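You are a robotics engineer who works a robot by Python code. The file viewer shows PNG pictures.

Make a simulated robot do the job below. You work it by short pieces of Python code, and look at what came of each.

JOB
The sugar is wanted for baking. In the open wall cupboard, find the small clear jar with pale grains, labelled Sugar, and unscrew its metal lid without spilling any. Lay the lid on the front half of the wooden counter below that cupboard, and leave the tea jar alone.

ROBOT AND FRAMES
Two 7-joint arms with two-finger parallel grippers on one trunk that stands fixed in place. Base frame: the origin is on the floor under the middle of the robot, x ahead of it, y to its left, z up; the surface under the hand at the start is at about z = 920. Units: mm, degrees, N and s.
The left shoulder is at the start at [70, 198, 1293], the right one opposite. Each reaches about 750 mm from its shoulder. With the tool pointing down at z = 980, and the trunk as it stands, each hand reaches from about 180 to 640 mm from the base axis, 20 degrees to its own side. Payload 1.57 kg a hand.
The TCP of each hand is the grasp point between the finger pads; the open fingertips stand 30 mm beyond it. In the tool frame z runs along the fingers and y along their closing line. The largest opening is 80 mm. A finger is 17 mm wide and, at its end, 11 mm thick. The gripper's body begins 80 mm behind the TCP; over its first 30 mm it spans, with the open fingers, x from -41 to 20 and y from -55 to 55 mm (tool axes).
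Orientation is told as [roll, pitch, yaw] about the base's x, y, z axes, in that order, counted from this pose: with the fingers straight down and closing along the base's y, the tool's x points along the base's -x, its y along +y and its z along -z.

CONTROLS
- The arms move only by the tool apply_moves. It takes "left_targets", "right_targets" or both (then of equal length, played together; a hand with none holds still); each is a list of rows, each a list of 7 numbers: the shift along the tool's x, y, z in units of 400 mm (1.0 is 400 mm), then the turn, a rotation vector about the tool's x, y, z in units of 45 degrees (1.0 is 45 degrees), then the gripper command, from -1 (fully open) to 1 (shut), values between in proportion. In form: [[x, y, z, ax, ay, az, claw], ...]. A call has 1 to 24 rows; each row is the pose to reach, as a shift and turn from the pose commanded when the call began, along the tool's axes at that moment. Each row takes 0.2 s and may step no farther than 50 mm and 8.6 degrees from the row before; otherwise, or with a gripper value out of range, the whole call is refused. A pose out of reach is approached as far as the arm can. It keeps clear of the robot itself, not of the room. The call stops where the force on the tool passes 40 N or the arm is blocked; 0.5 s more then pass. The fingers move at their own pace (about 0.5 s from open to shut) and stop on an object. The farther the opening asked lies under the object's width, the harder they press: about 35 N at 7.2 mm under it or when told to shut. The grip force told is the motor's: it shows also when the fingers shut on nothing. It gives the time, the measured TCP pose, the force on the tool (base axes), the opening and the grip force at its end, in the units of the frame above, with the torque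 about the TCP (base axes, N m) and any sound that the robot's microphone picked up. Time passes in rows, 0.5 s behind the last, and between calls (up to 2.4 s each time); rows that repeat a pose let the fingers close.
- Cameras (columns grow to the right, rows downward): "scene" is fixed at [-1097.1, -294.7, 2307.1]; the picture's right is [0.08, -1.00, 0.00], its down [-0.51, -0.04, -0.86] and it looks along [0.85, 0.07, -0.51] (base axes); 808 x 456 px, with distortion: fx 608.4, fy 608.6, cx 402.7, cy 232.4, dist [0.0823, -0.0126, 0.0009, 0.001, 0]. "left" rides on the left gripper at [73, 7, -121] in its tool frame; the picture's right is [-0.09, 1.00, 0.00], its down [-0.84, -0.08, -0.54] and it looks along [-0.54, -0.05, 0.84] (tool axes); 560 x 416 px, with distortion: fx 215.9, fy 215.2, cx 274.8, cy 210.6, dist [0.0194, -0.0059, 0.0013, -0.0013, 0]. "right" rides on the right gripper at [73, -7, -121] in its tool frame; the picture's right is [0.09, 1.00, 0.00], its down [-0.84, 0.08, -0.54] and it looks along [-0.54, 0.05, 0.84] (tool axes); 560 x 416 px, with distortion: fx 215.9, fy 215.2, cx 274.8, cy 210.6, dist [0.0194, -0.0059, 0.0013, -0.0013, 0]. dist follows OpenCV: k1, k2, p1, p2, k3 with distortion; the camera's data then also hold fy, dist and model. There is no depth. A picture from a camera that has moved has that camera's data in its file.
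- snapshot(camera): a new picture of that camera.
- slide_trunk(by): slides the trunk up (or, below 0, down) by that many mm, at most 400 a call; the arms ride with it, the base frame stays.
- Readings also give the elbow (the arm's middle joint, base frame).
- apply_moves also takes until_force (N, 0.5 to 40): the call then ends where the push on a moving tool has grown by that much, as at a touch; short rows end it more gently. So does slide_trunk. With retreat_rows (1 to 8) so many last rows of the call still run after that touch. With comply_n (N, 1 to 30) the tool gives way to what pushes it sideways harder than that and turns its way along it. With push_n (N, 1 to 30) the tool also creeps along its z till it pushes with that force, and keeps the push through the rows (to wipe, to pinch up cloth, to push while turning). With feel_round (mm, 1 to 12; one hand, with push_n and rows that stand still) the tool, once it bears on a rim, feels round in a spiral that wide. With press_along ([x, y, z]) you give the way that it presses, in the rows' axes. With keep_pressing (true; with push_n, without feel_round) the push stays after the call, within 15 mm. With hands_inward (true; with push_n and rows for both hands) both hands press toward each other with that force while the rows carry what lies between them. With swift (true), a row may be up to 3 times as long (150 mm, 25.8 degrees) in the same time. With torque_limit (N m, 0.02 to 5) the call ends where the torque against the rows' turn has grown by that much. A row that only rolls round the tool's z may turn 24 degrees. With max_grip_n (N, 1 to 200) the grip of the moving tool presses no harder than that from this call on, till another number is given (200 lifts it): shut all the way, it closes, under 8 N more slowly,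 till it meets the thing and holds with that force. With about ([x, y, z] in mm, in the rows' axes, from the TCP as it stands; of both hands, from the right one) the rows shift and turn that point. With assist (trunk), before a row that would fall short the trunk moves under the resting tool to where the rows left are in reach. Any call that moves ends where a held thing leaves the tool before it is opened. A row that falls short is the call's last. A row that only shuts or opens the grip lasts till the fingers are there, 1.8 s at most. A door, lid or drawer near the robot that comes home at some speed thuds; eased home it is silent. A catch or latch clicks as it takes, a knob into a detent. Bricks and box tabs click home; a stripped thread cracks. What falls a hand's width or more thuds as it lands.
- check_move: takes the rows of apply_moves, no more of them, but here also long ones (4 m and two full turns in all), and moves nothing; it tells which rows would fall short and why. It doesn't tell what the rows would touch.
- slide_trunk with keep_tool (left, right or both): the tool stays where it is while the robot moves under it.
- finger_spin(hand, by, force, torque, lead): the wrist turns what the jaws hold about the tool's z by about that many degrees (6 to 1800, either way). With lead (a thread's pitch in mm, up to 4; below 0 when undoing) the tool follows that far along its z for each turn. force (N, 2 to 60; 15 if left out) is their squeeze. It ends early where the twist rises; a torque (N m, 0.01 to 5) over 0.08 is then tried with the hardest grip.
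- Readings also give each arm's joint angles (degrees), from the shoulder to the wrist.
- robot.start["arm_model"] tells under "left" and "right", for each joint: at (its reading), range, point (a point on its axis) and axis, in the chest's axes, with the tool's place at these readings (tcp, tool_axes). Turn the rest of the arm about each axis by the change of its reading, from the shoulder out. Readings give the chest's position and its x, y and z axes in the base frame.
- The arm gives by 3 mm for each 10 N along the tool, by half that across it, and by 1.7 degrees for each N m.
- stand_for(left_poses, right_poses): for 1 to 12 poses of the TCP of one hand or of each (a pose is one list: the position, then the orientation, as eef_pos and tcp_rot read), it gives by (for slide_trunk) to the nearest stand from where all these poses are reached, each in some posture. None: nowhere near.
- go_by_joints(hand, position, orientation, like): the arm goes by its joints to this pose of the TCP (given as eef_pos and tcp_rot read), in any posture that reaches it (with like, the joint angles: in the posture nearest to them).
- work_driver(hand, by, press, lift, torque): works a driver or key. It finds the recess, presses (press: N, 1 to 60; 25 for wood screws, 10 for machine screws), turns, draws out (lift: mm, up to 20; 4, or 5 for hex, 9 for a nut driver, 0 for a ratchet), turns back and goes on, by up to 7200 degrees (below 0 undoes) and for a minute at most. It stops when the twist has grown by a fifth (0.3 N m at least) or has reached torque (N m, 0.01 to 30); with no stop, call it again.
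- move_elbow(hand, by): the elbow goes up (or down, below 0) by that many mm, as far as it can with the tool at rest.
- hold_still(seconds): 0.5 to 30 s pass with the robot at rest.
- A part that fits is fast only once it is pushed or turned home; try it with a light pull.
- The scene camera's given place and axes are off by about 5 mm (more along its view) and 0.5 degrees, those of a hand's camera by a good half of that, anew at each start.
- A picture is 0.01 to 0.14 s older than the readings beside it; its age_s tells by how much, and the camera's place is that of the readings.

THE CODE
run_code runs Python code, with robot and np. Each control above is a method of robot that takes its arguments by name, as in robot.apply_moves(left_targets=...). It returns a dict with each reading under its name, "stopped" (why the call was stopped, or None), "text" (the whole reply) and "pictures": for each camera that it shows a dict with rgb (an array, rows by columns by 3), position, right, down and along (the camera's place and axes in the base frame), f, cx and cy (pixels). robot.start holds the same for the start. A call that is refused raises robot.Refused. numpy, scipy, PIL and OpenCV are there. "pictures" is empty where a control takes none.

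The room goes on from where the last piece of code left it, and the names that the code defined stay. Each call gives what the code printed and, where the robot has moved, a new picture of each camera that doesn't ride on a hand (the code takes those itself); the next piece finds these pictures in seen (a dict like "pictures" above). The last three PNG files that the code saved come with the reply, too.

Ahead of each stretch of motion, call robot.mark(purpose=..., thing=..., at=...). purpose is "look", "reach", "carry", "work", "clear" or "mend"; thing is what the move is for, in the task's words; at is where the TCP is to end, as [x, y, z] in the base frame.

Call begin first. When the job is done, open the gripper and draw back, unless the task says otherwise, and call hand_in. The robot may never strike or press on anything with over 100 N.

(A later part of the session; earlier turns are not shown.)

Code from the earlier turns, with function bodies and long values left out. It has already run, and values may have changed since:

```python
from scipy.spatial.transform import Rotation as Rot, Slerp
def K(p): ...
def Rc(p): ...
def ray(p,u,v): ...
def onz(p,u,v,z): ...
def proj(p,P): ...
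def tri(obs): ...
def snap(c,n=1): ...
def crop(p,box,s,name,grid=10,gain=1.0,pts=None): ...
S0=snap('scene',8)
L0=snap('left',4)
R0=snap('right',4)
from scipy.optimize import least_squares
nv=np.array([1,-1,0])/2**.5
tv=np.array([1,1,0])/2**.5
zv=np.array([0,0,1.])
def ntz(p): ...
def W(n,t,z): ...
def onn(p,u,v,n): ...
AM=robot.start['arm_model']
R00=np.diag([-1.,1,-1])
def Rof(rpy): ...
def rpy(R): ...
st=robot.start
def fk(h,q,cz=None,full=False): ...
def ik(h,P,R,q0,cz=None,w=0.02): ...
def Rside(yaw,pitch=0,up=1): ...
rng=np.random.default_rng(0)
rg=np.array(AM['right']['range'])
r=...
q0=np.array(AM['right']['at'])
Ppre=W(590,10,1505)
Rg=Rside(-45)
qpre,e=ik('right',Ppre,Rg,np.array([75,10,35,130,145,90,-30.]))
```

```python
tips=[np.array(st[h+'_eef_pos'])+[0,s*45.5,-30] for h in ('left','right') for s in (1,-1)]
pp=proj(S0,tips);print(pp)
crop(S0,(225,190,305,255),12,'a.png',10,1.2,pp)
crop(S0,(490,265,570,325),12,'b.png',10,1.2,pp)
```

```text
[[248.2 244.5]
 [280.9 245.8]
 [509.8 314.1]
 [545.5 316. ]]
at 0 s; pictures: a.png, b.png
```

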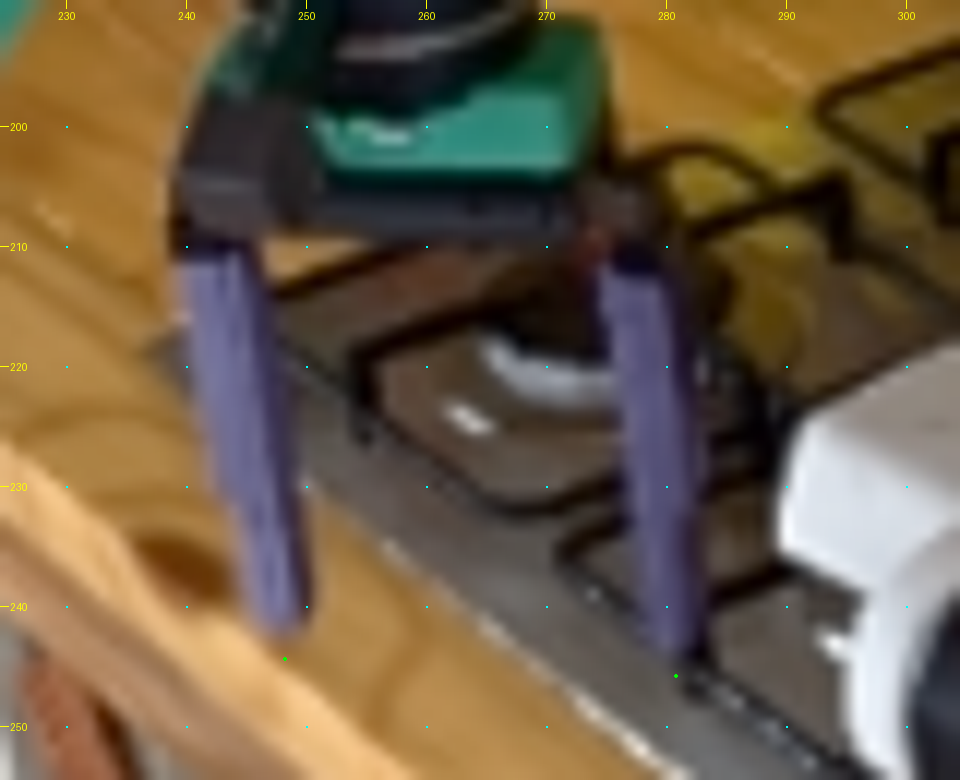

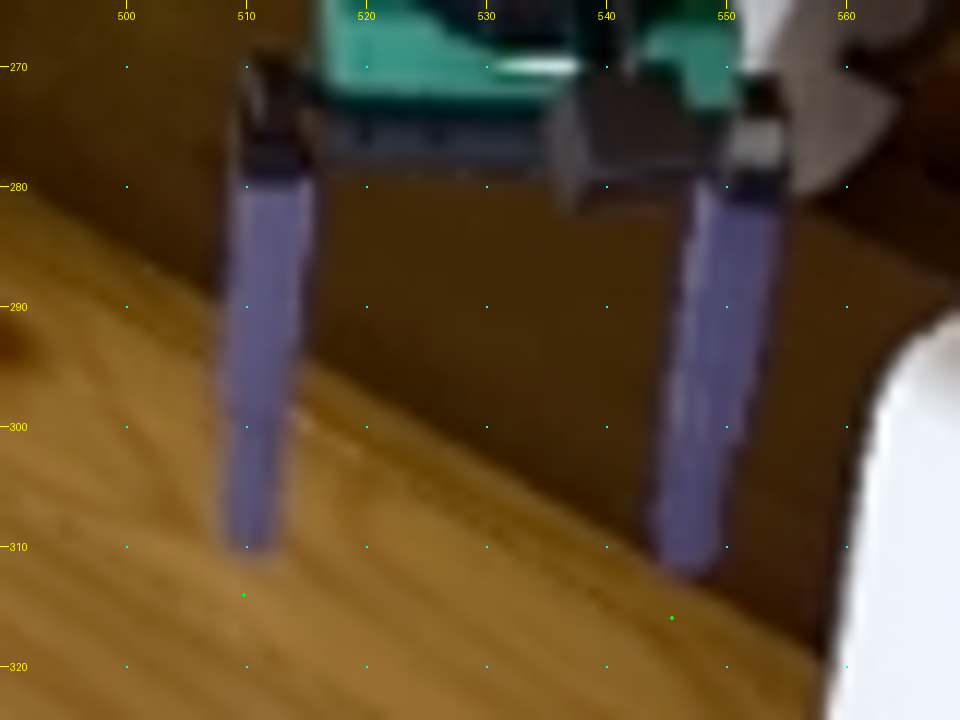

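```python
obs=np.array([(247.5,241.5),(280.3,243),(510.3,309.8),(546.5,311.5)])
def adj(p,x):
    q=dict(p);M=Rc(p)@Rot.from_rotvec(np.radians(x[:3])).as_matrix().T
    q['right'],q['down'],q['along']=M; q['position']=p['position']+x[3:6]; return q
xs=least_squares(lambda x:np.r_[(proj(adj(S0,x),tips)-obs).ravel()/0.5,x[:3]/0.4,x[3:]/5],np.zeros(6)).x
print(xs); S1=adj(S0,xs)
print('door',tri([(S1,363,218.5),(L0,47,309)]),tri([(S1,360.5,217.5),(L0,61,315)]))
print('knot',tri([(S1,486,291),(L0,121,250),(R0,274,281)]))
print('corner',tri([(S1,482.5,442),(R0,325,60.5)]),'knot2',tri([(S1,482,430),(R0,322,80),(L0,7,45)]))
for z in [1420]:
    print(z,[ntz(onz(S1,*uv,z)) for uv in [(363,218.5),(454,192.5),(520,224),(607,196.5),(556,223.5)]])
    for nm,uv in [('sugar',(529,199)),('tea',(496.5,185))]: print(nm,ntz(onz(S1,*uv,z+18)))
def rows_for(P0,R0_,poses,claw):
    out=[]
    cl=claw if hasattr(claw,'__len__') else [claw]*len(poses)
    for (P,R),c in zip(poses,cl):
        out.append([float(v) for v in np.r_[R0_.T@(P-P0)/400,Rot.from_matrix(R0_.T@R).as_rotvec(degrees=True)/45,c]])
    return out
def lin(P0,Ra,P1,Rb,n,ease=0.0):
    sl=Slerp([0,1],Rot.from_matrix([Ra,Rb])); s=np.arange(1,n+1)/n; s=np.clip((1-ease)*s+ease*(3*s*s-2*s**3),0,1)
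    return [(P0+(P1-P0)*a,sl(a).as_matrix()) for a in s]
P0=np.array(st['right_eef_pos']);Ra=Rof(st['right_tcp_rot'])
Ppre=W(550,10,1497)
path=lin(P0,Ra,Ppre,Rg,22,0.4)
print(robot.check_move(right_targets=rows_for(P0,Ra,path,-1))['text'])
q=q0.copy()
for P,R in path[1::2]:
    q,e=ik('right',P,R,q); pts=fk('right',q,full=True)[2]
    print(q,round(e,1),ntz(pts[5]),ntz(pts[3]))
```

```text
[ 0.2  0.3 -0.2  3.1  0.8 -4.2]
door (array([ 417.4,  -60.4, 1423. ]), [2.2, 2.2]) (array([ 428.1,  -51.8, 1421.8]), [0.5, 0.5])
knot (array([ 768.3, -463.7,  917.5]), [6.8, 2.1, 5.2])
corner (array([  75.9, -422.8,  920.1]), [2.1, 2.1]) knot2 (array([ 113.3, -421.1,  919.2]), [4.2, 4.8, 3.3])
1420 [array([ 343.8,  260. , 1420. ]), array([ 658. ,  201.9, 1420. ]), array([ 661.7,  -59.7, 1420. ]), array([ 988.3, -125. , 1420. ]), array([ 740.3, -124.7, 1420. ])]
sugar [ 771.3   -0.  1438. ]
tea [ 768.4  126.2 1438. ]
every row is in reach
[114.9   4.9  49.8 104.3  55.  109.4  47.2] 0.0 [ 485.8 -203.1 1554.1] [ 373.4   31.9 1412.2]
[111.2  -2.9  47.2 109.1  56.1 104.8  42.1] 0.0 [ 473.3 -156.6 1560.9] [ 356.1   63.6 1400.1]
[106.8 -11.4  43.9 114.2  57.9  99.3  36.3] 0.0 [ 455.1 -107.6 1563. ] [ 333.    94.4 1383.1]
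[101.8 -20.   40.1 119.6  60.5  92.8  29.8] 0.0 [ 432.2  -61.5 1559.2] [ 305.2  120.9 1362.3]
[ 91.8 -23.   31.4 125.2  68.4  91.1  20. ] 0.0 [ 406.8  -23.2 1549.9] [ 296.7  134.3 1323.1]
[ 82.1 -23.   23.2 130.6  78.3  90.4   9.8] 0.0 [ 382.3    4.3 1536.8] [ 294.9  137.1 1285.3]
[ 75.2 -23.   18.2 135.3  88.8  88.3  -0.3] 0.0 [ 361.7   20.  1522.7] [ 291.2  136.3 1258. ]
[ 70.6 -23.   16.5 139.  100.3  85.9 -10.7] 0.0 [ 347.2   25.2 1510.4] [ 288.1  134.2 1240. ]
[ 68.3 -23.   17.5 141.2 112.2  84.1 -21.3] 0.0 [ 339.6   23.  1501.9] [ 286.8  132.4 1230.7]
[ 67.8 -22.5  20.  141.8 123.6  83.8 -31.2] 0.0 [ 337.9   16.9 1497.7] [ 289.4  130.5 1227.9]
[ 68.5 -21.6  22.8 141.2 133.   84.6 -39.3] 0.0 [ 340.   10. 1497.] [ 294.4  128.6 1229.4]
at 0 s; pictures: scene
```

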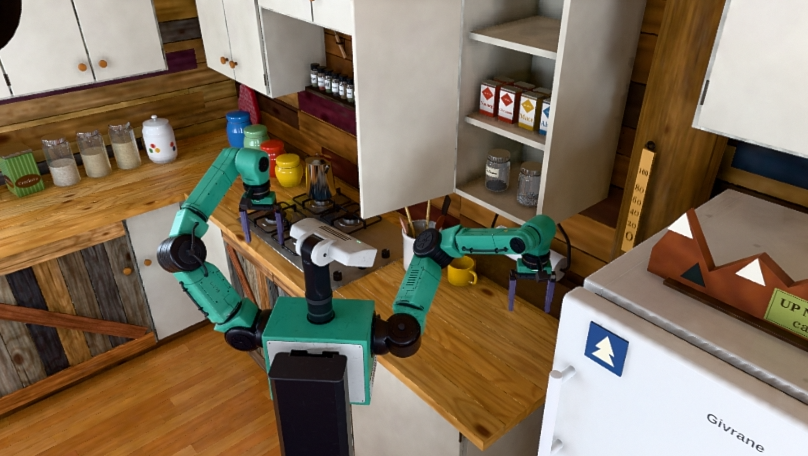

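```python
import warnings; warnings.filterwarnings('ignore')
cmd={h:(np.array(st[h+'_eef_pos'],float),Rof(st[h+'_tcp_rot'])) for h in ('left','right')}
Ppre=W(580,0,1497)
path=lin(*cmd['right'],Ppre,Rg,22,0.4)
print(max(ntz(P+R@[0,s*55,30])[0] for P,R in path for s in (1,-1)))
rows=rows_for(*cmd['right'],path,-1)
c=robot.check_move(right_targets=rows)['text'];print(c)
assert 'every row' in c
robot.mark(purpose='reach',thing='sugar jar',at=[float(v) for v in W(769,0,1497)])
r=robot.apply_moves(right_targets=rows); print(r['text'])
cmd['right']=(Ppre,Rg)
R1=snap('right',5); print({k:v for k,v in R1.items() if k!='rgb'})
crop(R1,(0,0,560,416),2,'a.png',40,1.3)
crop(R1,(130,20,400,220),5,'b.png',10,1.4)
```

```text
610.6942161019584
every row is in reach
clock: 5.4
left_eef_pos: [295.9, 199.5, 1441.9]
left_tcp_rot: [0.0, 0.2, 0.0]
left_ft_force: [-0.1, -0.8, -0.5]
left_moment: [-0.01, 0.01, -0.01]
left_finger_gap: 80.1
left_gripper_force: 0.1
left_joint angles: [4.3, 145.8, 28.5, 83.2, -30.4, 115.4, -159.0]
left_elbow: [75.8, 326.5, 1505.8]
right_eef_pos: [408.0, -408.0, 1498.3]
right_tcp_rot: [48.8, 89.9, -176.2]
right_ft_force: [0.2, -0.2, -0.6]
right_moment: [0.02, -0.01, -0.01]
right_finger_gap: 80.2
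right_gripper_force: 0.1
right_joint angles: [68.0, -9.3, 26.0, 137.0, 142.7, 89.3, -34.8]
right_elbow: [310.9, -171.8, 1225.6]
right joints allow a turn about the tool's z of: [210.0, -160.0]
trunk travel left (down, up): [-866.0, 74.0]
chest position: [2.1, -0.4, 1292.1]
chest axes: [[1.0, 0.0, -0.0019], [0.0, 1.0, -0.0001], [0.0019, 0.0001, 1.0]]
{'position': array([ 325.7, -317.4, 1570.7]), 'right': array([-0.7, -0.7,  0.1]), 'down': array([-0.4,  0.3, -0.8]), 'along': array([ 0.6, -0.6, -0.5]), 'f': 215.9, 'cx': 274.8, 'cy': 210.6, 'fy': 215.2, 'dist': array([ 0., -0.,  0., -0.,  0.]), 'model': 'radial', 'age_s': 0.096}
at 5 s; pictures: scene, a.png, b.png
```

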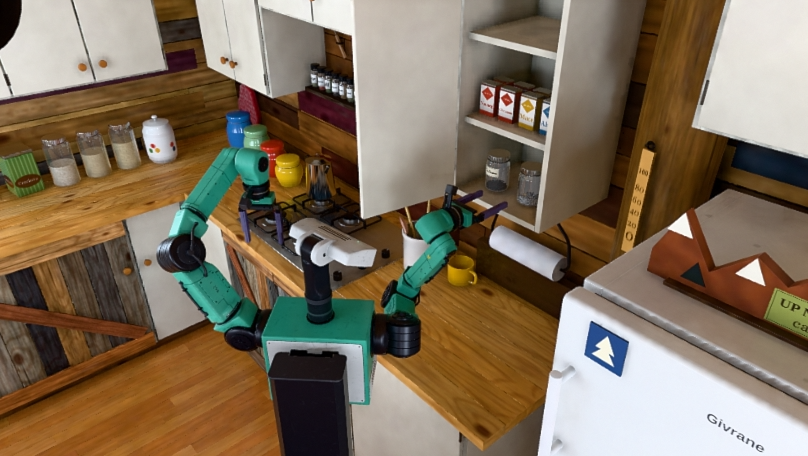

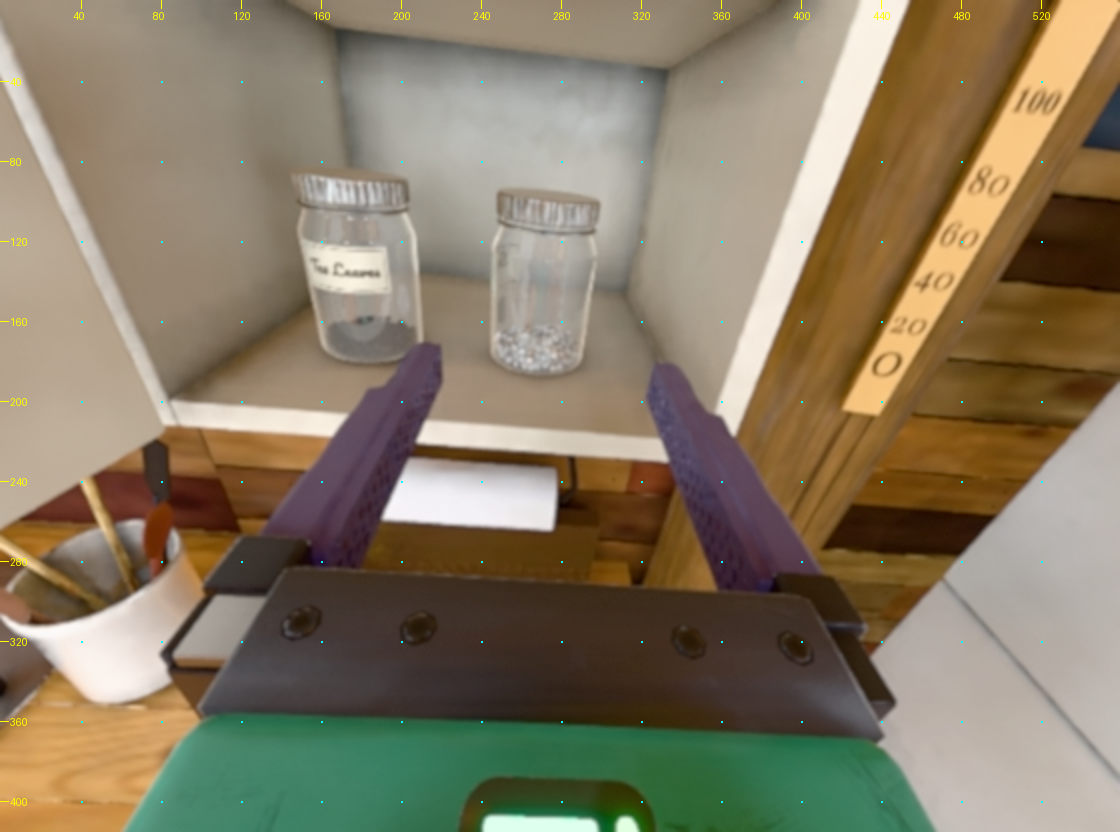

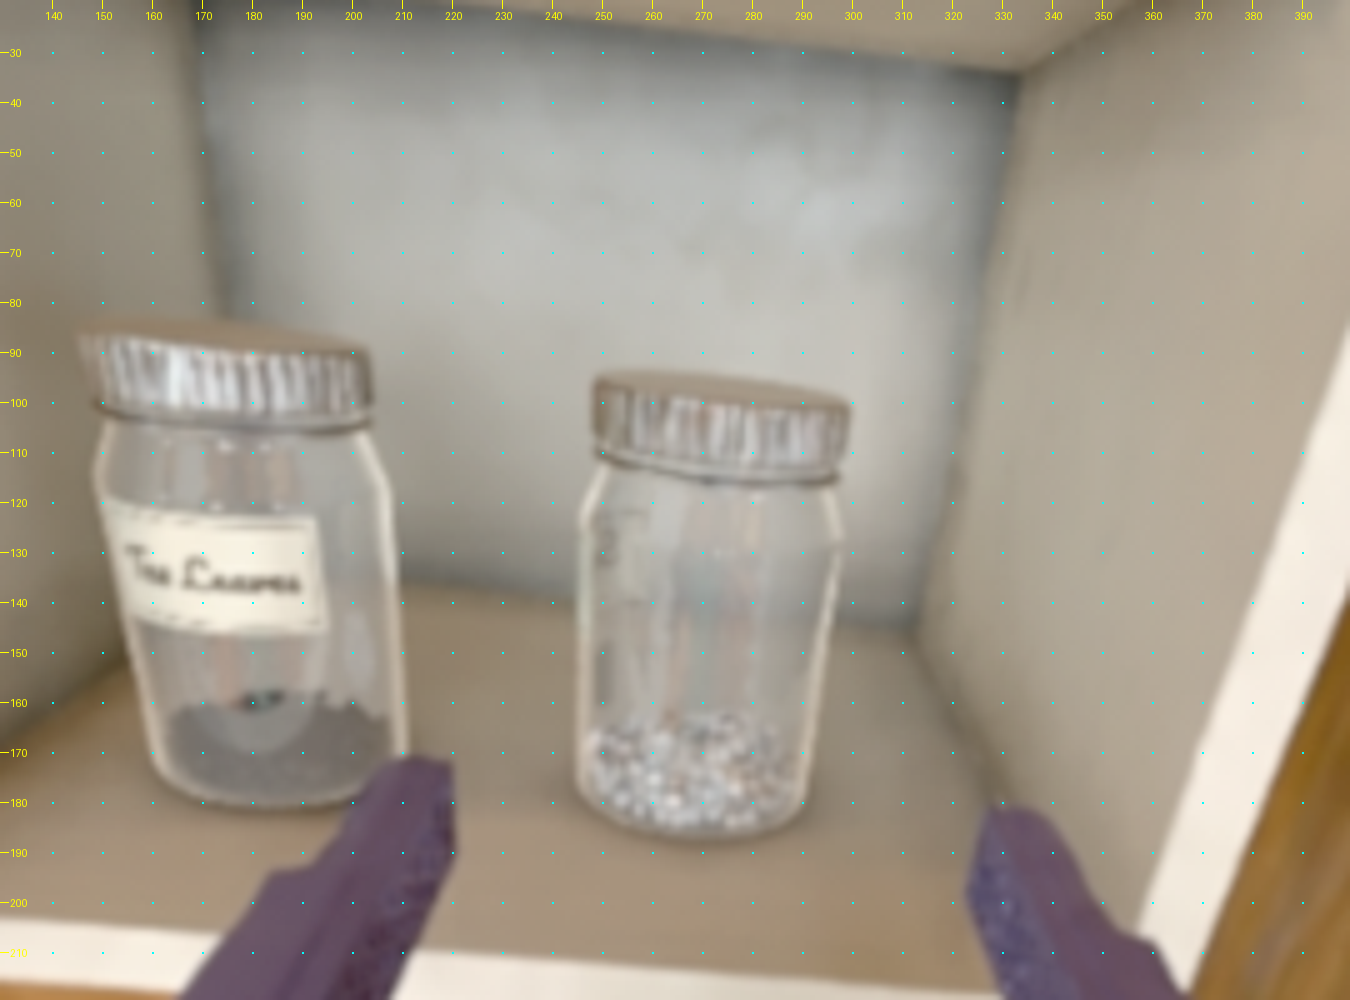

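```python
Sb=adj(snap('scene',6),xs)
for nm,o in [('lid',[(S1,532,165.8),(R1,273.5,97.5)]),('tea lid',[(S1,498.6,152.8),(R1,174,86.5)]),('shelf corner',[(S1,455.3,188),(R1,85,198.5)]),('bottom corner',[(S1,454,192.5),(R1,82,211.5)])]:
    X,e=tri(o);print(nm,ntz(X),e)
def circ(c,r,n=36,ax=None):
    a=np.linspace(0,2*np.pi,n,endpoint=False); 
    u,v=(np.array([1.,0,0]),np.array([0,1.,0])) if ax is None else ax
    return c+r*(np.cos(a)[:,None]*u+np.sin(a)[:,None]*v)
for uv in [(245,135),(244.3,170),(297.5,132),(291.8,175),(247.5,99),(299.7,103),(273.5,97.5),(273,113),(272,126)]: print(uv,ntz(onn(R1,*uv,767)))
for z in (1438,1441): print([ntz(onz(R1,*uv,z)) for uv in [(268,187.5),(85,198.5),(215,209.3),(325,215.5),(312,145.5),(357,207)]])
Pm=np.array(r['right_eef_pos']);Rm=Rof(r['right_tcp_rot'])
tp=[Pm+Rm@[x,s*40.1,30] for s in (1,-1) for x in (-5,0,5)]
pts=np.r_[circ(W(767,0,1440),35),circ(W(767,0,1520),35),circ(W(767,0,1546),32),tp]
crop(R1,(195,80,355,210),8,'a.png',10,1.4,proj(R1,pts))
crop(Sb,(490,145,570,240),11,'b.png',10,1.4,proj(Sb,pts))
```

```text
lid [ 775.7    6.  1542.3] [1.1, 1.1]
tea lid [ 775.   133.7 1542. ] [0.7, 0.7]
shelf corner [ 681.9  220.1 1420.6] [0.1, 0.1]
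bottom corner [ 564.1  112.6 1488.4] [1.5, 1.5]
(245, 135) [ 767.    41.1 1491.9]
(244.3, 170) [ 767.    41.2 1439.4]
(297.5, 132) [ 767.   -31.6 1502.8]
(291.8, 175) [ 767.   -32.4 1438.1]
(247.5, 99) [ 767.    38.6 1537.3]
(299.7, 103) [ 767.  -29. 1539.]
(273.5, 97.5) [ 767.     5.4 1542.1]
(273, 113) [ 767.     4.5 1523.9]
(272, 126) [ 767.     4.4 1507.4]
[array([ 717.4,    3.3, 1438. ]), array([ 655.6,  195.2, 1438. ]), array([ 654. ,   59.5, 1438. ]), array([ 659. ,  -63.7, 1438. ]), array([ 945.3,  -90. , 1438. ]), array([ 684.4, -109.2, 1438. ])]
[array([ 711.5,    3.3, 1441. ]), array([ 651.1,  190.9, 1441. ]), array([ 649.5,   58.3, 1441. ]), array([ 654.4,  -62.1, 1441. ]), array([ 934.2,  -87.8, 1441. ]), array([ 679.2, -106.6, 1441. ])]
at 5 s; pictures: a.png, b.png
```

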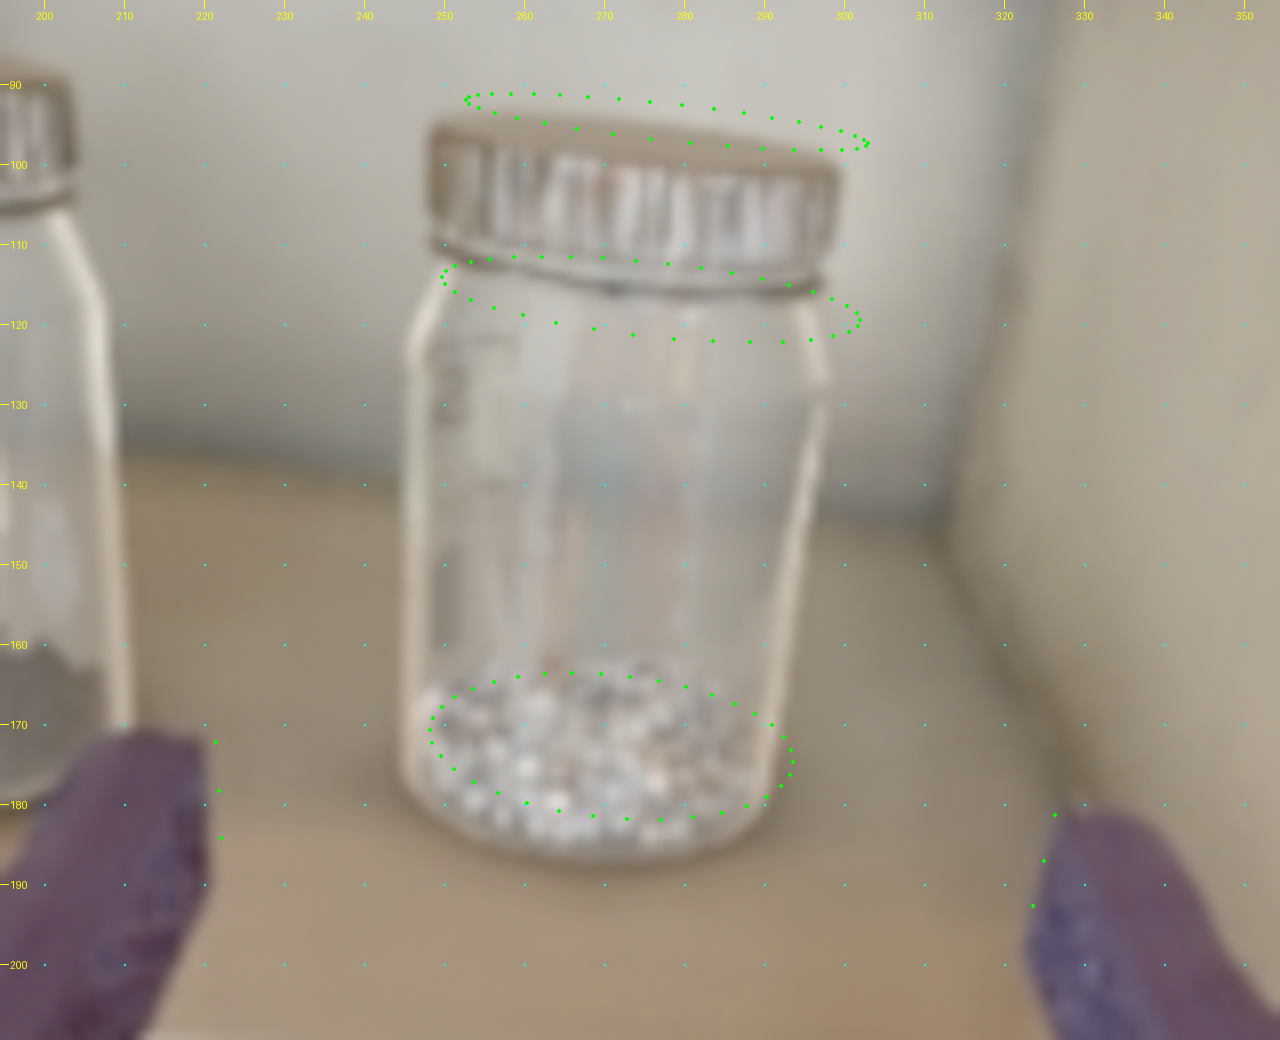

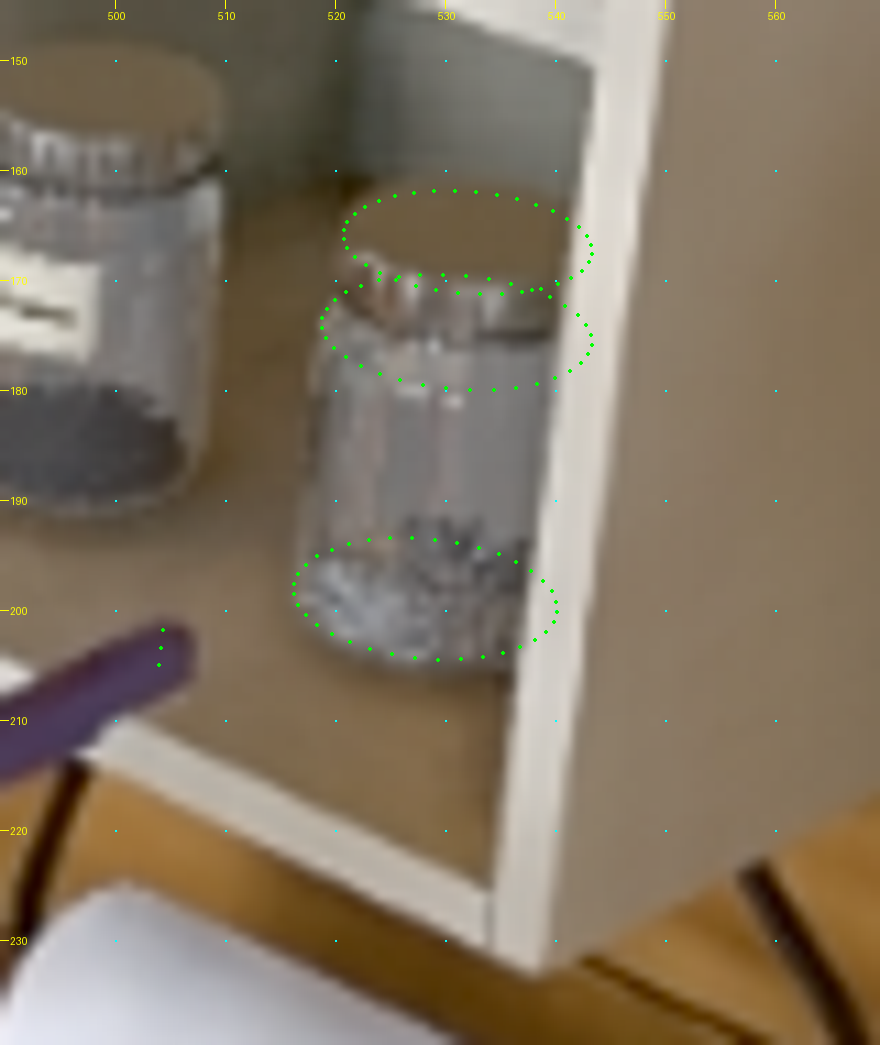

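```python
def pose(h): return np.array(r[h+'_eef_pos'],float),Rof(r[h+'_tcp_rot'])
def show(h):
    P,R=pose(h); print(h,'stopped',r['stopped'],'ntz',ntz(P),'xyz',P,'F',r[h+'_ft_force'],'M',r[h+'_moment'],'gap',r[h+'_finger_gap'],r[h+'_gripper_force'],'q',r[h+'_joint angles'],'el',r[h+'_elbow'],'chest',r['chest position'])
    print('   x',np.round(ntz(R[:,0]),3).tolist(),'z',np.round(ntz(R[:,2]),3).tolist(), [l for l in r['text'].split('\n') if 'sound' in l or 'heard' in l])
P,R=pose('right')
r=robot.apply_moves(right_targets=rows_for(P,R,lin(P,R,W(700,4.5,1488),Rg,6,0.6),-1)); show('right')
R2=snap('right',5)
Pm,Rm=pose('right')
tp=[Pm+Rm@[x,s*40.1,30] for s in (1,-1) for x in (-5,0,5)]
pts=np.r_[circ(W(772,4.5,1433),36),circ(W(772,4.5,1505),36),circ(W(772,4.5,1542),33.5),tp]
crop(R2,(185,80,365,260),6,'a.png',10,1.4,proj(R2,pts))
```

```text
right stopped None ntz [ 702.8    4.6 1488. ] xyz [ 500.2 -493.7 1488. ] F [1.2, -0.4, 0.7] M [0.03, -0.04, 0.02] gap 80.2 0.1 q [70.7, -1.7, 38.1, 112.0, 153.0, 69.9, -30.7] el [310.9, -208.3, 1232.0] chest [2.4, -0.7, 1292.1]
   x [0.002, 0.0, 1.0] z [1.0, -0.0, -0.002] []
at 7 s; pictures: scene, a.png
```

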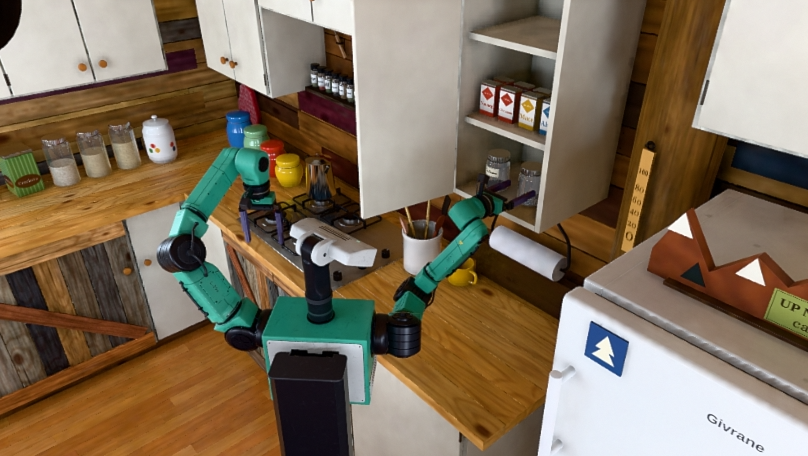

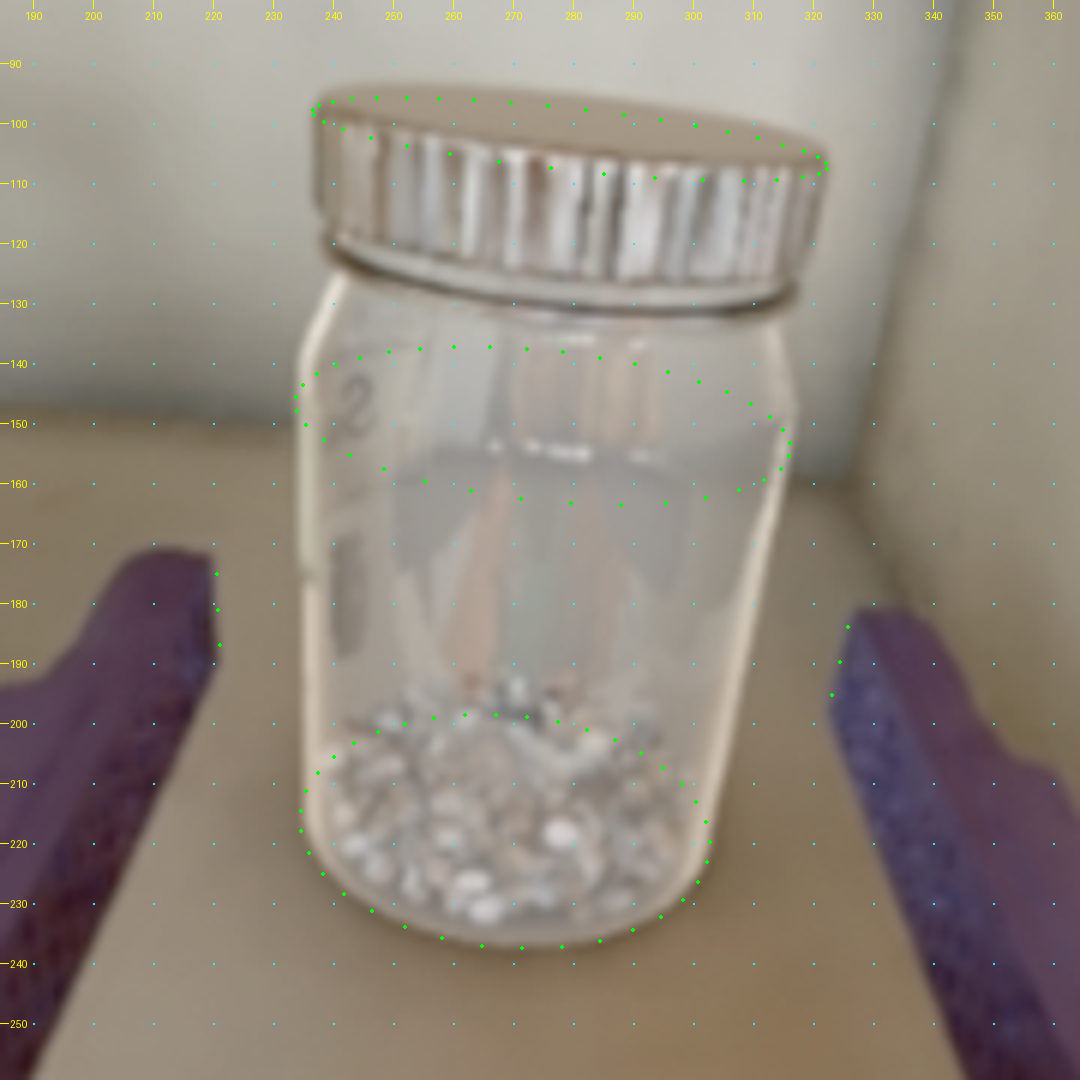

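```python
P,R=pose('right')
G=W(773,4.3,1487)
robot.mark(purpose='reach',thing='sugar jar',at=[float(v) for v in G])
path=lin(P,R,G,Rg,6,0.7)
r=robot.apply_moves(right_targets=rows_for(P,R,path+[path[-1]],[-1]*6+[1])); show('right')
R3=snap('right',5)
Pm,Rm=pose('right')
pts=np.r_[circ(W(773,4.3,1433),36),circ(W(773,4.3,1505),36),circ(W(773,4.3,1543),33.5)]
crop(R3,(150,60,400,320),4,'a.png',10,1.4,proj(R3,pts))
print(r['text'])
```

```text
right stopped None ntz [ 770.5    3.9 1487.8] xyz [ 547.6 -542.1 1487.8] F [1.9, 0.3, 2.4] M [0.01, 0.0, -0.01] gap 69.2 34.8 q [75.7, 5.3, 41.7, 93.6, 155.3, 59.2, -28.9] el [316.3, -239.2, 1252.3] chest [2.6, -0.4, 1292.2]
   x [-0.004, -0.004, 1.0] z [1.0, 0.002, 0.004] []
clock: 9.6
left_eef_pos: [295.9, 199.5, 1441.8]
left_tcp_rot: [0.0, 0.2, 0.0]
left_ft_force: [-1.1, -0.3, 0.0]
left_moment: [0.02, -0.02, 0.02]
left_finger_gap: 80.1
left_gripper_force: 0.0
left_joint angles: [4.4, 145.7, 28.5, 83.3, -30.4, 115.4, -158.9]
left_elbow: [75.8, 326.5, 1505.8]
right_eef_pos: [547.6, -542.1, 1487.8]
right_tcp_rot: [-136.8, 89.7, -1.7]
right_ft_force: [1.9, 0.3, 2.4]
right_moment: [0.01, 0.0, -0.01]
right_finger_gap: 69.2
right_gripper_force: 34.8
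right_joint angles: [75.7, 5.3, 41.7, 93.6, 155.3, 59.2, -28.9]
right_elbow: [316.3, -239.2, 1252.3]
right joints allow a turn about the tool's z of: [290.0, -160.0]
trunk travel left (down, up): [-866.0, 74.0]
chest position: [2.6, -0.4, 1292.2]
chest axes: [[1.0, 0.0001, -0.0023], [-0.0001, 1.0, -0.0001], [0.0023, 0.0001, 1.0]]
at 10 s; pictures: scene, a.png
```

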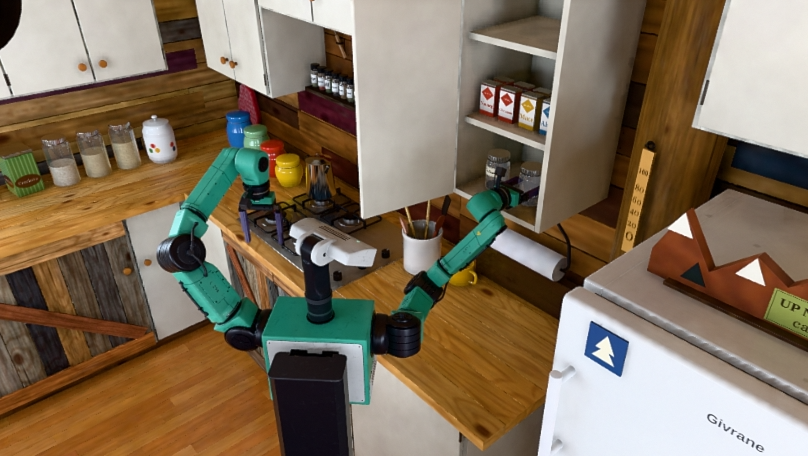

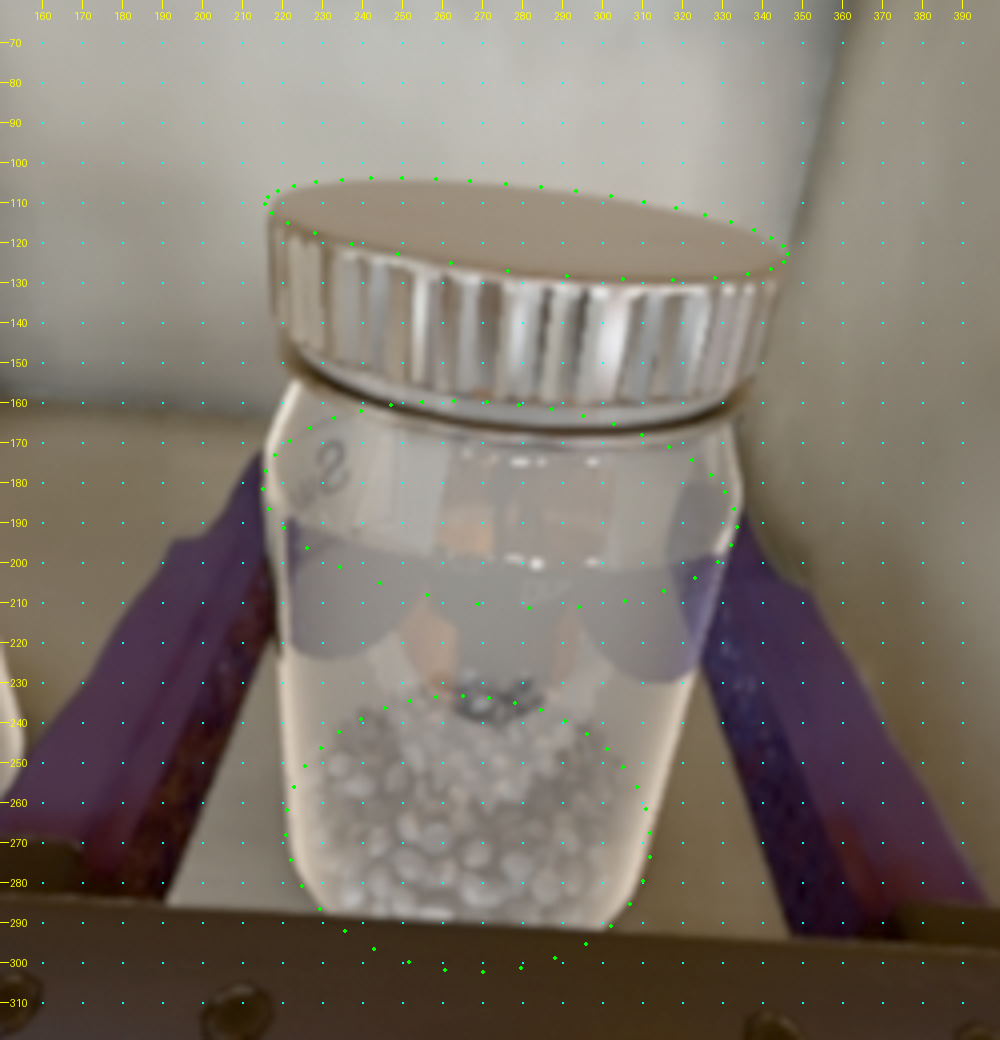

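```python
Pg,Rgm=pose('right'); qg=np.array(r['right_joint angles']); ql=np.array(r['left_joint angles'])
lid_t=Rgm.T@(W(773,4.3,1543)-Pg); ax_t=Rgm.T@zv; print(lid_t,ax_t*1000)
from scipy.interpolate import PchipInterpolator as PC
def sim(h,q,path,cz=None,pr=True):
    qs=[]
    for P,R in path:
        q,e=ik(h,P,R,q,cz); pts=fk(h,q,cz,full=True)[2]; qs.append(q)
        if pr: print(ntz(P).round(),q.round(),round(e,1),'wr',pts[5].round(),'el',pts[3].round())
    return qs
def wr(P,yaw): return P-210*Rside(yaw)[:,2]
def mk(keys,ks,n):
    f=PC(ks,np.array(keys)); out=[]
    for i in range(1,n+1):
        v=f(i); R=Rside(v[3]); out.append((v[:3]+210*R[:,2],R))
    return out
keys=[np.r_[wr(Pg,-45),-45],np.r_[wr(W(765,4,1501),-45),-45],np.r_[wr(W(625,4,1503),-45),-45],np.r_[wr(W(588,4,1460),-45),-45],
      [285,-255,1290,-40],[275,-245,1130,-22],[262,-243,1075,5],[250,-245,1060,45]]
path=mk(keys,[0,2,6,8,12,16,19,24],24)
qs=sim('right',qg,path)
try: print(robot.check_move(right_targets=rows_for(Pg,Rgm,path,1))['text'])
except Exception as e: print(e)
print(path[-1][0])
```

```text
[55.2 -0.6  2.7] [1000.    -3.6    3.8]
[ 769.    4. 1496.] [ 77.   5.  41.  92. 154.  60. -28.] 0.0 wr [ 398. -392. 1496.] el [ 315. -240. 1258.]
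[ 765.    4. 1501.] [ 78.   5.  40.  93. 153.  60. -28.] 0.0 wr [ 395. -390. 1501.] el [ 316. -239. 1260.]
[ 745.    4. 1502.] [ 76.   3.  39.  98. 153.  64. -29.] 0.0 wr [ 381. -375. 1502.] el [ 316. -230. 1254.]
[ 704.    4. 1503.] [ 74.  -1.  37. 109. 151.  70. -30.] 0.0 wr [ 352. -347. 1502.] el [ 316. -213. 1242.]
[ 659.    4. 1503.] [ 71.  -4.  34. 119. 149.  77. -31.] 0.0 wr [ 320. -315. 1503.] el [ 314. -195. 1233.]
[ 625.    4. 1503.] [ 70.  -7.  31. 127. 146.  82. -32.] 0.0 wr [ 296. -291. 1503.] el [ 313. -183. 1228.]
[ 601.    3. 1488.] [ 66.  -9.  29. 134. 146.  84. -33.] 0.0 wr [ 279. -274. 1488.] el [ 307. -173. 1212.]
[ 588.    4. 1460.] [ 59. -12.  29. 140. 147.  83. -32.] 0.0 wr [ 270. -264. 1460.] el [ 294. -162. 1184.]
[ 587.   10. 1426.] [ 49. -11.  29. 144. 152.  81. -28.] 0.0 wr [ 272. -261. 1426.] el [ 272. -164. 1147.]
[ 589.   19. 1382.] [ 32.  12.  26. 144. 164.  87.  -3.] 6.5 wr [ 284. -258. 1386.] el [ 218. -265. 1100.]
[ 591.   30. 1335.] [ 20.  14.  25. 144. 164.  80.   7.] 15.0 wr [ 300. -255. 1340.] el [ 174. -271. 1075.]
[ 591.   40. 1290.] [  6.  21.  23. 144. 164.  74.  22.] 17.4 wr [ 306. -252. 1290.] el [ 120. -298. 1067.]
[ 587.   51. 1246.] [ -9.  40.  20. 144. 164.  73.  47.] 14.6 wr [ 300. -250. 1240.] el [  67. -367. 1106.]
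[ 581.   66. 1202.] [-24.  66.  19. 144. 164.  77.  76.] 5.2 wr [ 287. -249. 1198.] el [  56. -431. 1197.]
[ 572.   84. 1161.] [-27.  65.  13. 143. 156.  71.  82.] 0.0 wr [ 278. -247. 1161.] el [  49. -428. 1192.]
[ 561.  103. 1130.] [-26.  63.   5. 141. 149.  64.  85.] 0.0 wr [ 275. -245. 1130.] el [  46. -424. 1182.]
[ 544.  127. 1106.] [-26.  62.  -1. 139. 143.  56.  89.] 0.0 wr [ 271. -244. 1106.] el [  44. -420. 1176.]
[ 520.  153. 1086.] [-26.  62.  -6. 137. 137.  47.  93.] 0.0 wr [ 266. -243. 1086.] el [  43. -418. 1172.]
[ 492.  174. 1075.] [-26.  62.  -9. 136. 131.  39.  96.] 0.0 wr [ 262. -243. 1075.] el [  43. -417. 1171.]
[ 465.  190. 1070.] [-26.  62. -10. 137. 127.  32. 100.] 0.0 wr [ 259. -243. 1070.] el [  42. -418. 1171.]
[ 436.  202. 1066.] [-27.  62. -11. 137. 120.  24. 104.] 0.0 wr [ 256. -243. 1066.] el [  39. -416. 1170.]
[ 407.  210. 1063.] [-29.  60. -11. 137. 111.  16. 110.] 0.0 wr [ 254. -244. 1063.] el [  31. -412. 1164.]
[ 378.  213. 1061.] [-29.  62. -16. 138.  92.  14. 127.] 0.0 wr [ 251. -244. 1061.] el [  34. -415. 1169.]
[ 350.  214. 1060.] [-22.  69. -28. 138.  75.  19. 143.] 0.0 wr [ 250. -245. 1060.] el [  54. -428. 1189.]
right hand would fall short: row 10, 11, 12, 13, 14, 15, 16, 17, 18, 19, 20, 21, 22, 23, 24 (row 10: joint 4, 5 at its end (1 is at the shoulder); short by 23.0 mm and 1.0 degrees; another posture of the arm reaches the last pose; with assist the robot looks for a place from which the rows are in reach)
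[ 398.5  -96.5 1060. ]
at 10 s; pictures: scene
```

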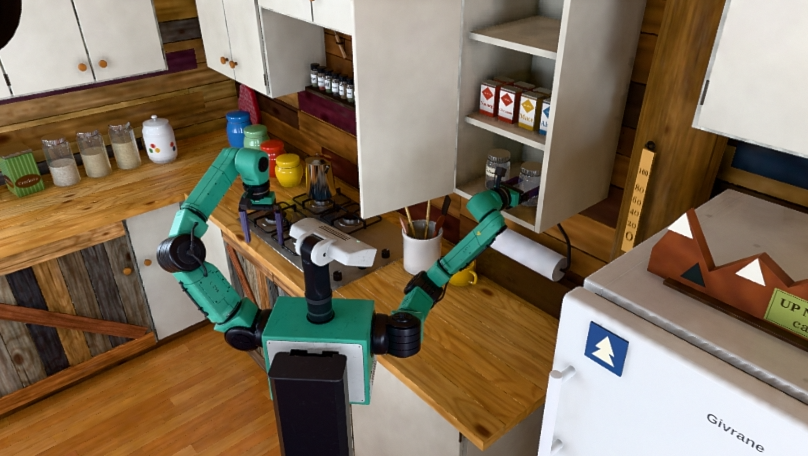

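```python
k0=[np.r_[wr(Pg,-45),-45],np.r_[wr(W(765,4,1501),-45),-45],np.r_[wr(W(625,4,1503),-45),-45],np.r_[wr(W(585,40,1470),-45),-45]]
for tail,ks in [([[332,-180,1320,-45],[300,-180,1160,-40],[245,-185,1075,-20],[205,-190,1040,15]],[12,16,20,24]),
             ([[332,-180,1320,-45],[310,-150,1160,-45],[250,-110,1075,-30],[215,-90,1040,-10]],[12,16,20,24])]:
    path=mk(k0+tail,[0,2,6,8]+ks,24)
    qs=sim('right',qg,path[5:])
    try: print(robot.check_move(right_targets=rows_for(Pg,Rgm,path,1))['text'])
    except Exception as e: print(e)
    print(path[-1][0])
```

```text
[ 625.    4. 1503.] [ 70.  -6.  30. 127. 147.  82. -32.] 0.0 wr [ 296. -291. 1503.] el [ 312. -185. 1228.]
[ 603.   23. 1492.] [ 65. -10.  26. 131. 143.  83. -30.] 0.0 wr [ 294. -262. 1492.] el [ 306. -169. 1212.]
[ 585.   40. 1470.] [ 59. -13.  22. 136. 141.  82. -27.] 0.0 wr [ 293. -237. 1470.] el [ 293. -154. 1186.]
[ 575.   58. 1441.] [ 50. -15.  18. 140. 139.  80. -22.] 0.0 wr [ 299. -217. 1441.] el [ 274. -142. 1156.]
[ 572.   81. 1403.] [ 39. -17.  14. 142. 137.  75. -15.] 0.0 wr [ 313. -199. 1403.] el [ 244. -133. 1123.]
[ 572.   99. 1361.] [ 29. -18.  10. 143. 136.  69.  -8.] 0.0 wr [ 326. -185. 1361.] el [ 209. -129. 1095.]
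[ 572.  107. 1320.] [ 19. -18.   9. 143. 135.  63.  -1.] 0.0 wr [ 332. -180. 1320.] el [ 174. -128. 1075.]
[ 570.  107. 1278.] [ 10.  -5.   6. 144. 137.  66.  14.] 0.1 wr [ 329. -180. 1278.] el [ 139. -182. 1051.]
[ 564.  105. 1235.] [  2.  18.   1. 144. 139.  76.  35.] 0.1 wr [ 321. -180. 1234.] el [ 107. -279. 1057.]
[ 557.  104. 1193.] [ -7.  20.  -0. 144. 136.  71.  44.] 0.0 wr [ 311. -180. 1193.] el [  70. -283. 1055.]
[ 549.  103. 1160.] [-13.  20.  -1. 143. 132.  67.  50.] 0.0 wr [ 300. -180. 1160.] el [  43. -286. 1058.]
[ 539.  105. 1133.] [-19.  22.  -2. 142. 130.  63.  56.] 0.0 wr [ 288. -181. 1133.] el [  22. -291. 1063.]
[ 527.  111. 1110.] [-24.  24.  -3. 142. 128.  58.  62.] 0.0 wr [ 273. -182. 1110.] el [   3. -298. 1071.]
[ 511.  120. 1090.] [-28.  26.  -4. 141. 126.  52.  67.] 0.0 wr [ 258. -183. 1090.] el [ -12. -306. 1080.]
[ 494.  131. 1075.] [-31.  28.  -5. 141. 124.  47.  72.] 0.0 wr [ 245. -185. 1075.] el [ -21. -315. 1089.]
[ 475.  145. 1063.] [-34.  31.  -7. 140. 122.  41.  75.] 0.0 wr [ 234. -186. 1063.] el [ -27. -324. 1097.]
[ 450.  161. 1053.] [-36.  33.  -8. 140. 120.  35.  79.] 0.0 wr [ 223. -187. 1052.] el [ -31. -333. 1104.]
[ 420.  178. 1045.] [-37.  36. -10. 140. 117.  28.  83.] 0.0 wr [ 214. -189. 1044.] el [ -32. -341. 1112.]
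[ 384.  192. 1040.] [-39.  38. -12. 140. 113.  20.  87.] 0.0 wr [ 205. -190. 1040.] el [ -34. -349. 1119.]
every row is in reach
[ 407.8 -135.6 1040. ]
[ 625.    4. 1503.] [ 70.  -6.  30. 127. 147.  82. -32.] 0.0 wr [ 296. -291. 1503.] el [ 312. -185. 1228.]
[ 603.   23. 1492.] [ 65. -10.  26. 131. 143.  83. -30.] 0.0 wr [ 294. -262. 1492.] el [ 306. -169. 1212.]
[ 585.   40. 1470.] [ 59. -13.  22. 136. 141.  82. -27.] 0.0 wr [ 293. -237. 1470.] el [ 293. -154. 1186.]
[ 577.   57. 1441.] [ 50. -15.  18. 140. 139.  80. -22.] 0.0 wr [ 299. -219. 1441.] el [ 274. -143. 1157.]
[ 575.   77. 1403.] [ 40. -17.  15. 142. 138.  74. -16.] 0.0 wr [ 313. -204. 1403.] el [ 245. -134. 1124.]
[ 575.   96. 1361.] [ 29. -18.  12. 143. 137.  68.  -8.] 0.0 wr [ 326. -191. 1361.] el [ 210. -129. 1096.]
[ 572.  107. 1320.] [ 19. -18.   9. 143. 135.  62.  -1.] 0.0 wr [ 332. -180. 1320.] el [ 174. -126. 1076.]
[ 565.  112. 1278.] [  9.  -9.   5. 144. 133.  64.  12.] 0.1 wr [ 330. -171. 1278.] el [ 138. -161. 1053.]
[ 556.  114. 1235.] [  1.  -3.   1. 144. 129.  64.  25.] 0.1 wr [ 325. -164. 1234.] el [ 100. -188. 1043.]
[ 546.  113. 1193.] [ -7.  -2.  -2. 143. 123.  60.  34.] 0.0 wr [ 318. -158. 1193.] el [  65. -189. 1041.]
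[ 535.  113. 1160.] [-13.  -2.  -4. 142. 117.  57.  42.] 0.0 wr [ 310. -150. 1160.] el [  40. -188. 1043.]
[ 520.  117. 1133.] [-18.  -1.  -8. 141. 112.  56.  49.] 0.0 wr [ 298. -140. 1133.] el [  18. -190. 1046.]
[ 499.  127. 1110.] [-23.   0. -11. 140. 108.  54.  55.] 0.0 wr [ 282. -129. 1110.] el [  -2. -195. 1052.]
[ 477.  140. 1090.] [-27.   3. -15. 139. 105.  51.  61.] 0.0 wr [ 264. -118. 1090.] el [ -19. -203. 1057.]
[ 457.  153. 1075.] [-29.   5. -18. 138. 102.  49.  65.] 0.0 wr [ 250. -110. 1075.] el [ -30. -211. 1062.]
[ 440.  166. 1063.] [-31.   6. -20. 137. 100.  47.  68.] 0.0 wr [ 239. -104. 1063.] el [ -35. -217. 1065.]
[ 423.  180. 1053.] [-32.   8. -22. 136.  99.  44.  71.] 0.0 wr [ 230.  -98. 1052.] el [ -39. -225. 1067.]
[ 405.  194. 1045.] [-32.  10. -24. 135.  99.  42.  72.] 0.0 wr [ 222.  -93. 1044.] el [ -40. -232. 1069.]
[ 388.  209. 1040.] [-32.  12. -26. 135.  99.  39.  73.] 0.0 wr [ 215.  -90. 1040.] el [ -40. -240. 1070.]
every row is in reach
[ 421.8 -126.5 1040. ]
at 10 s; pictures: scene
```

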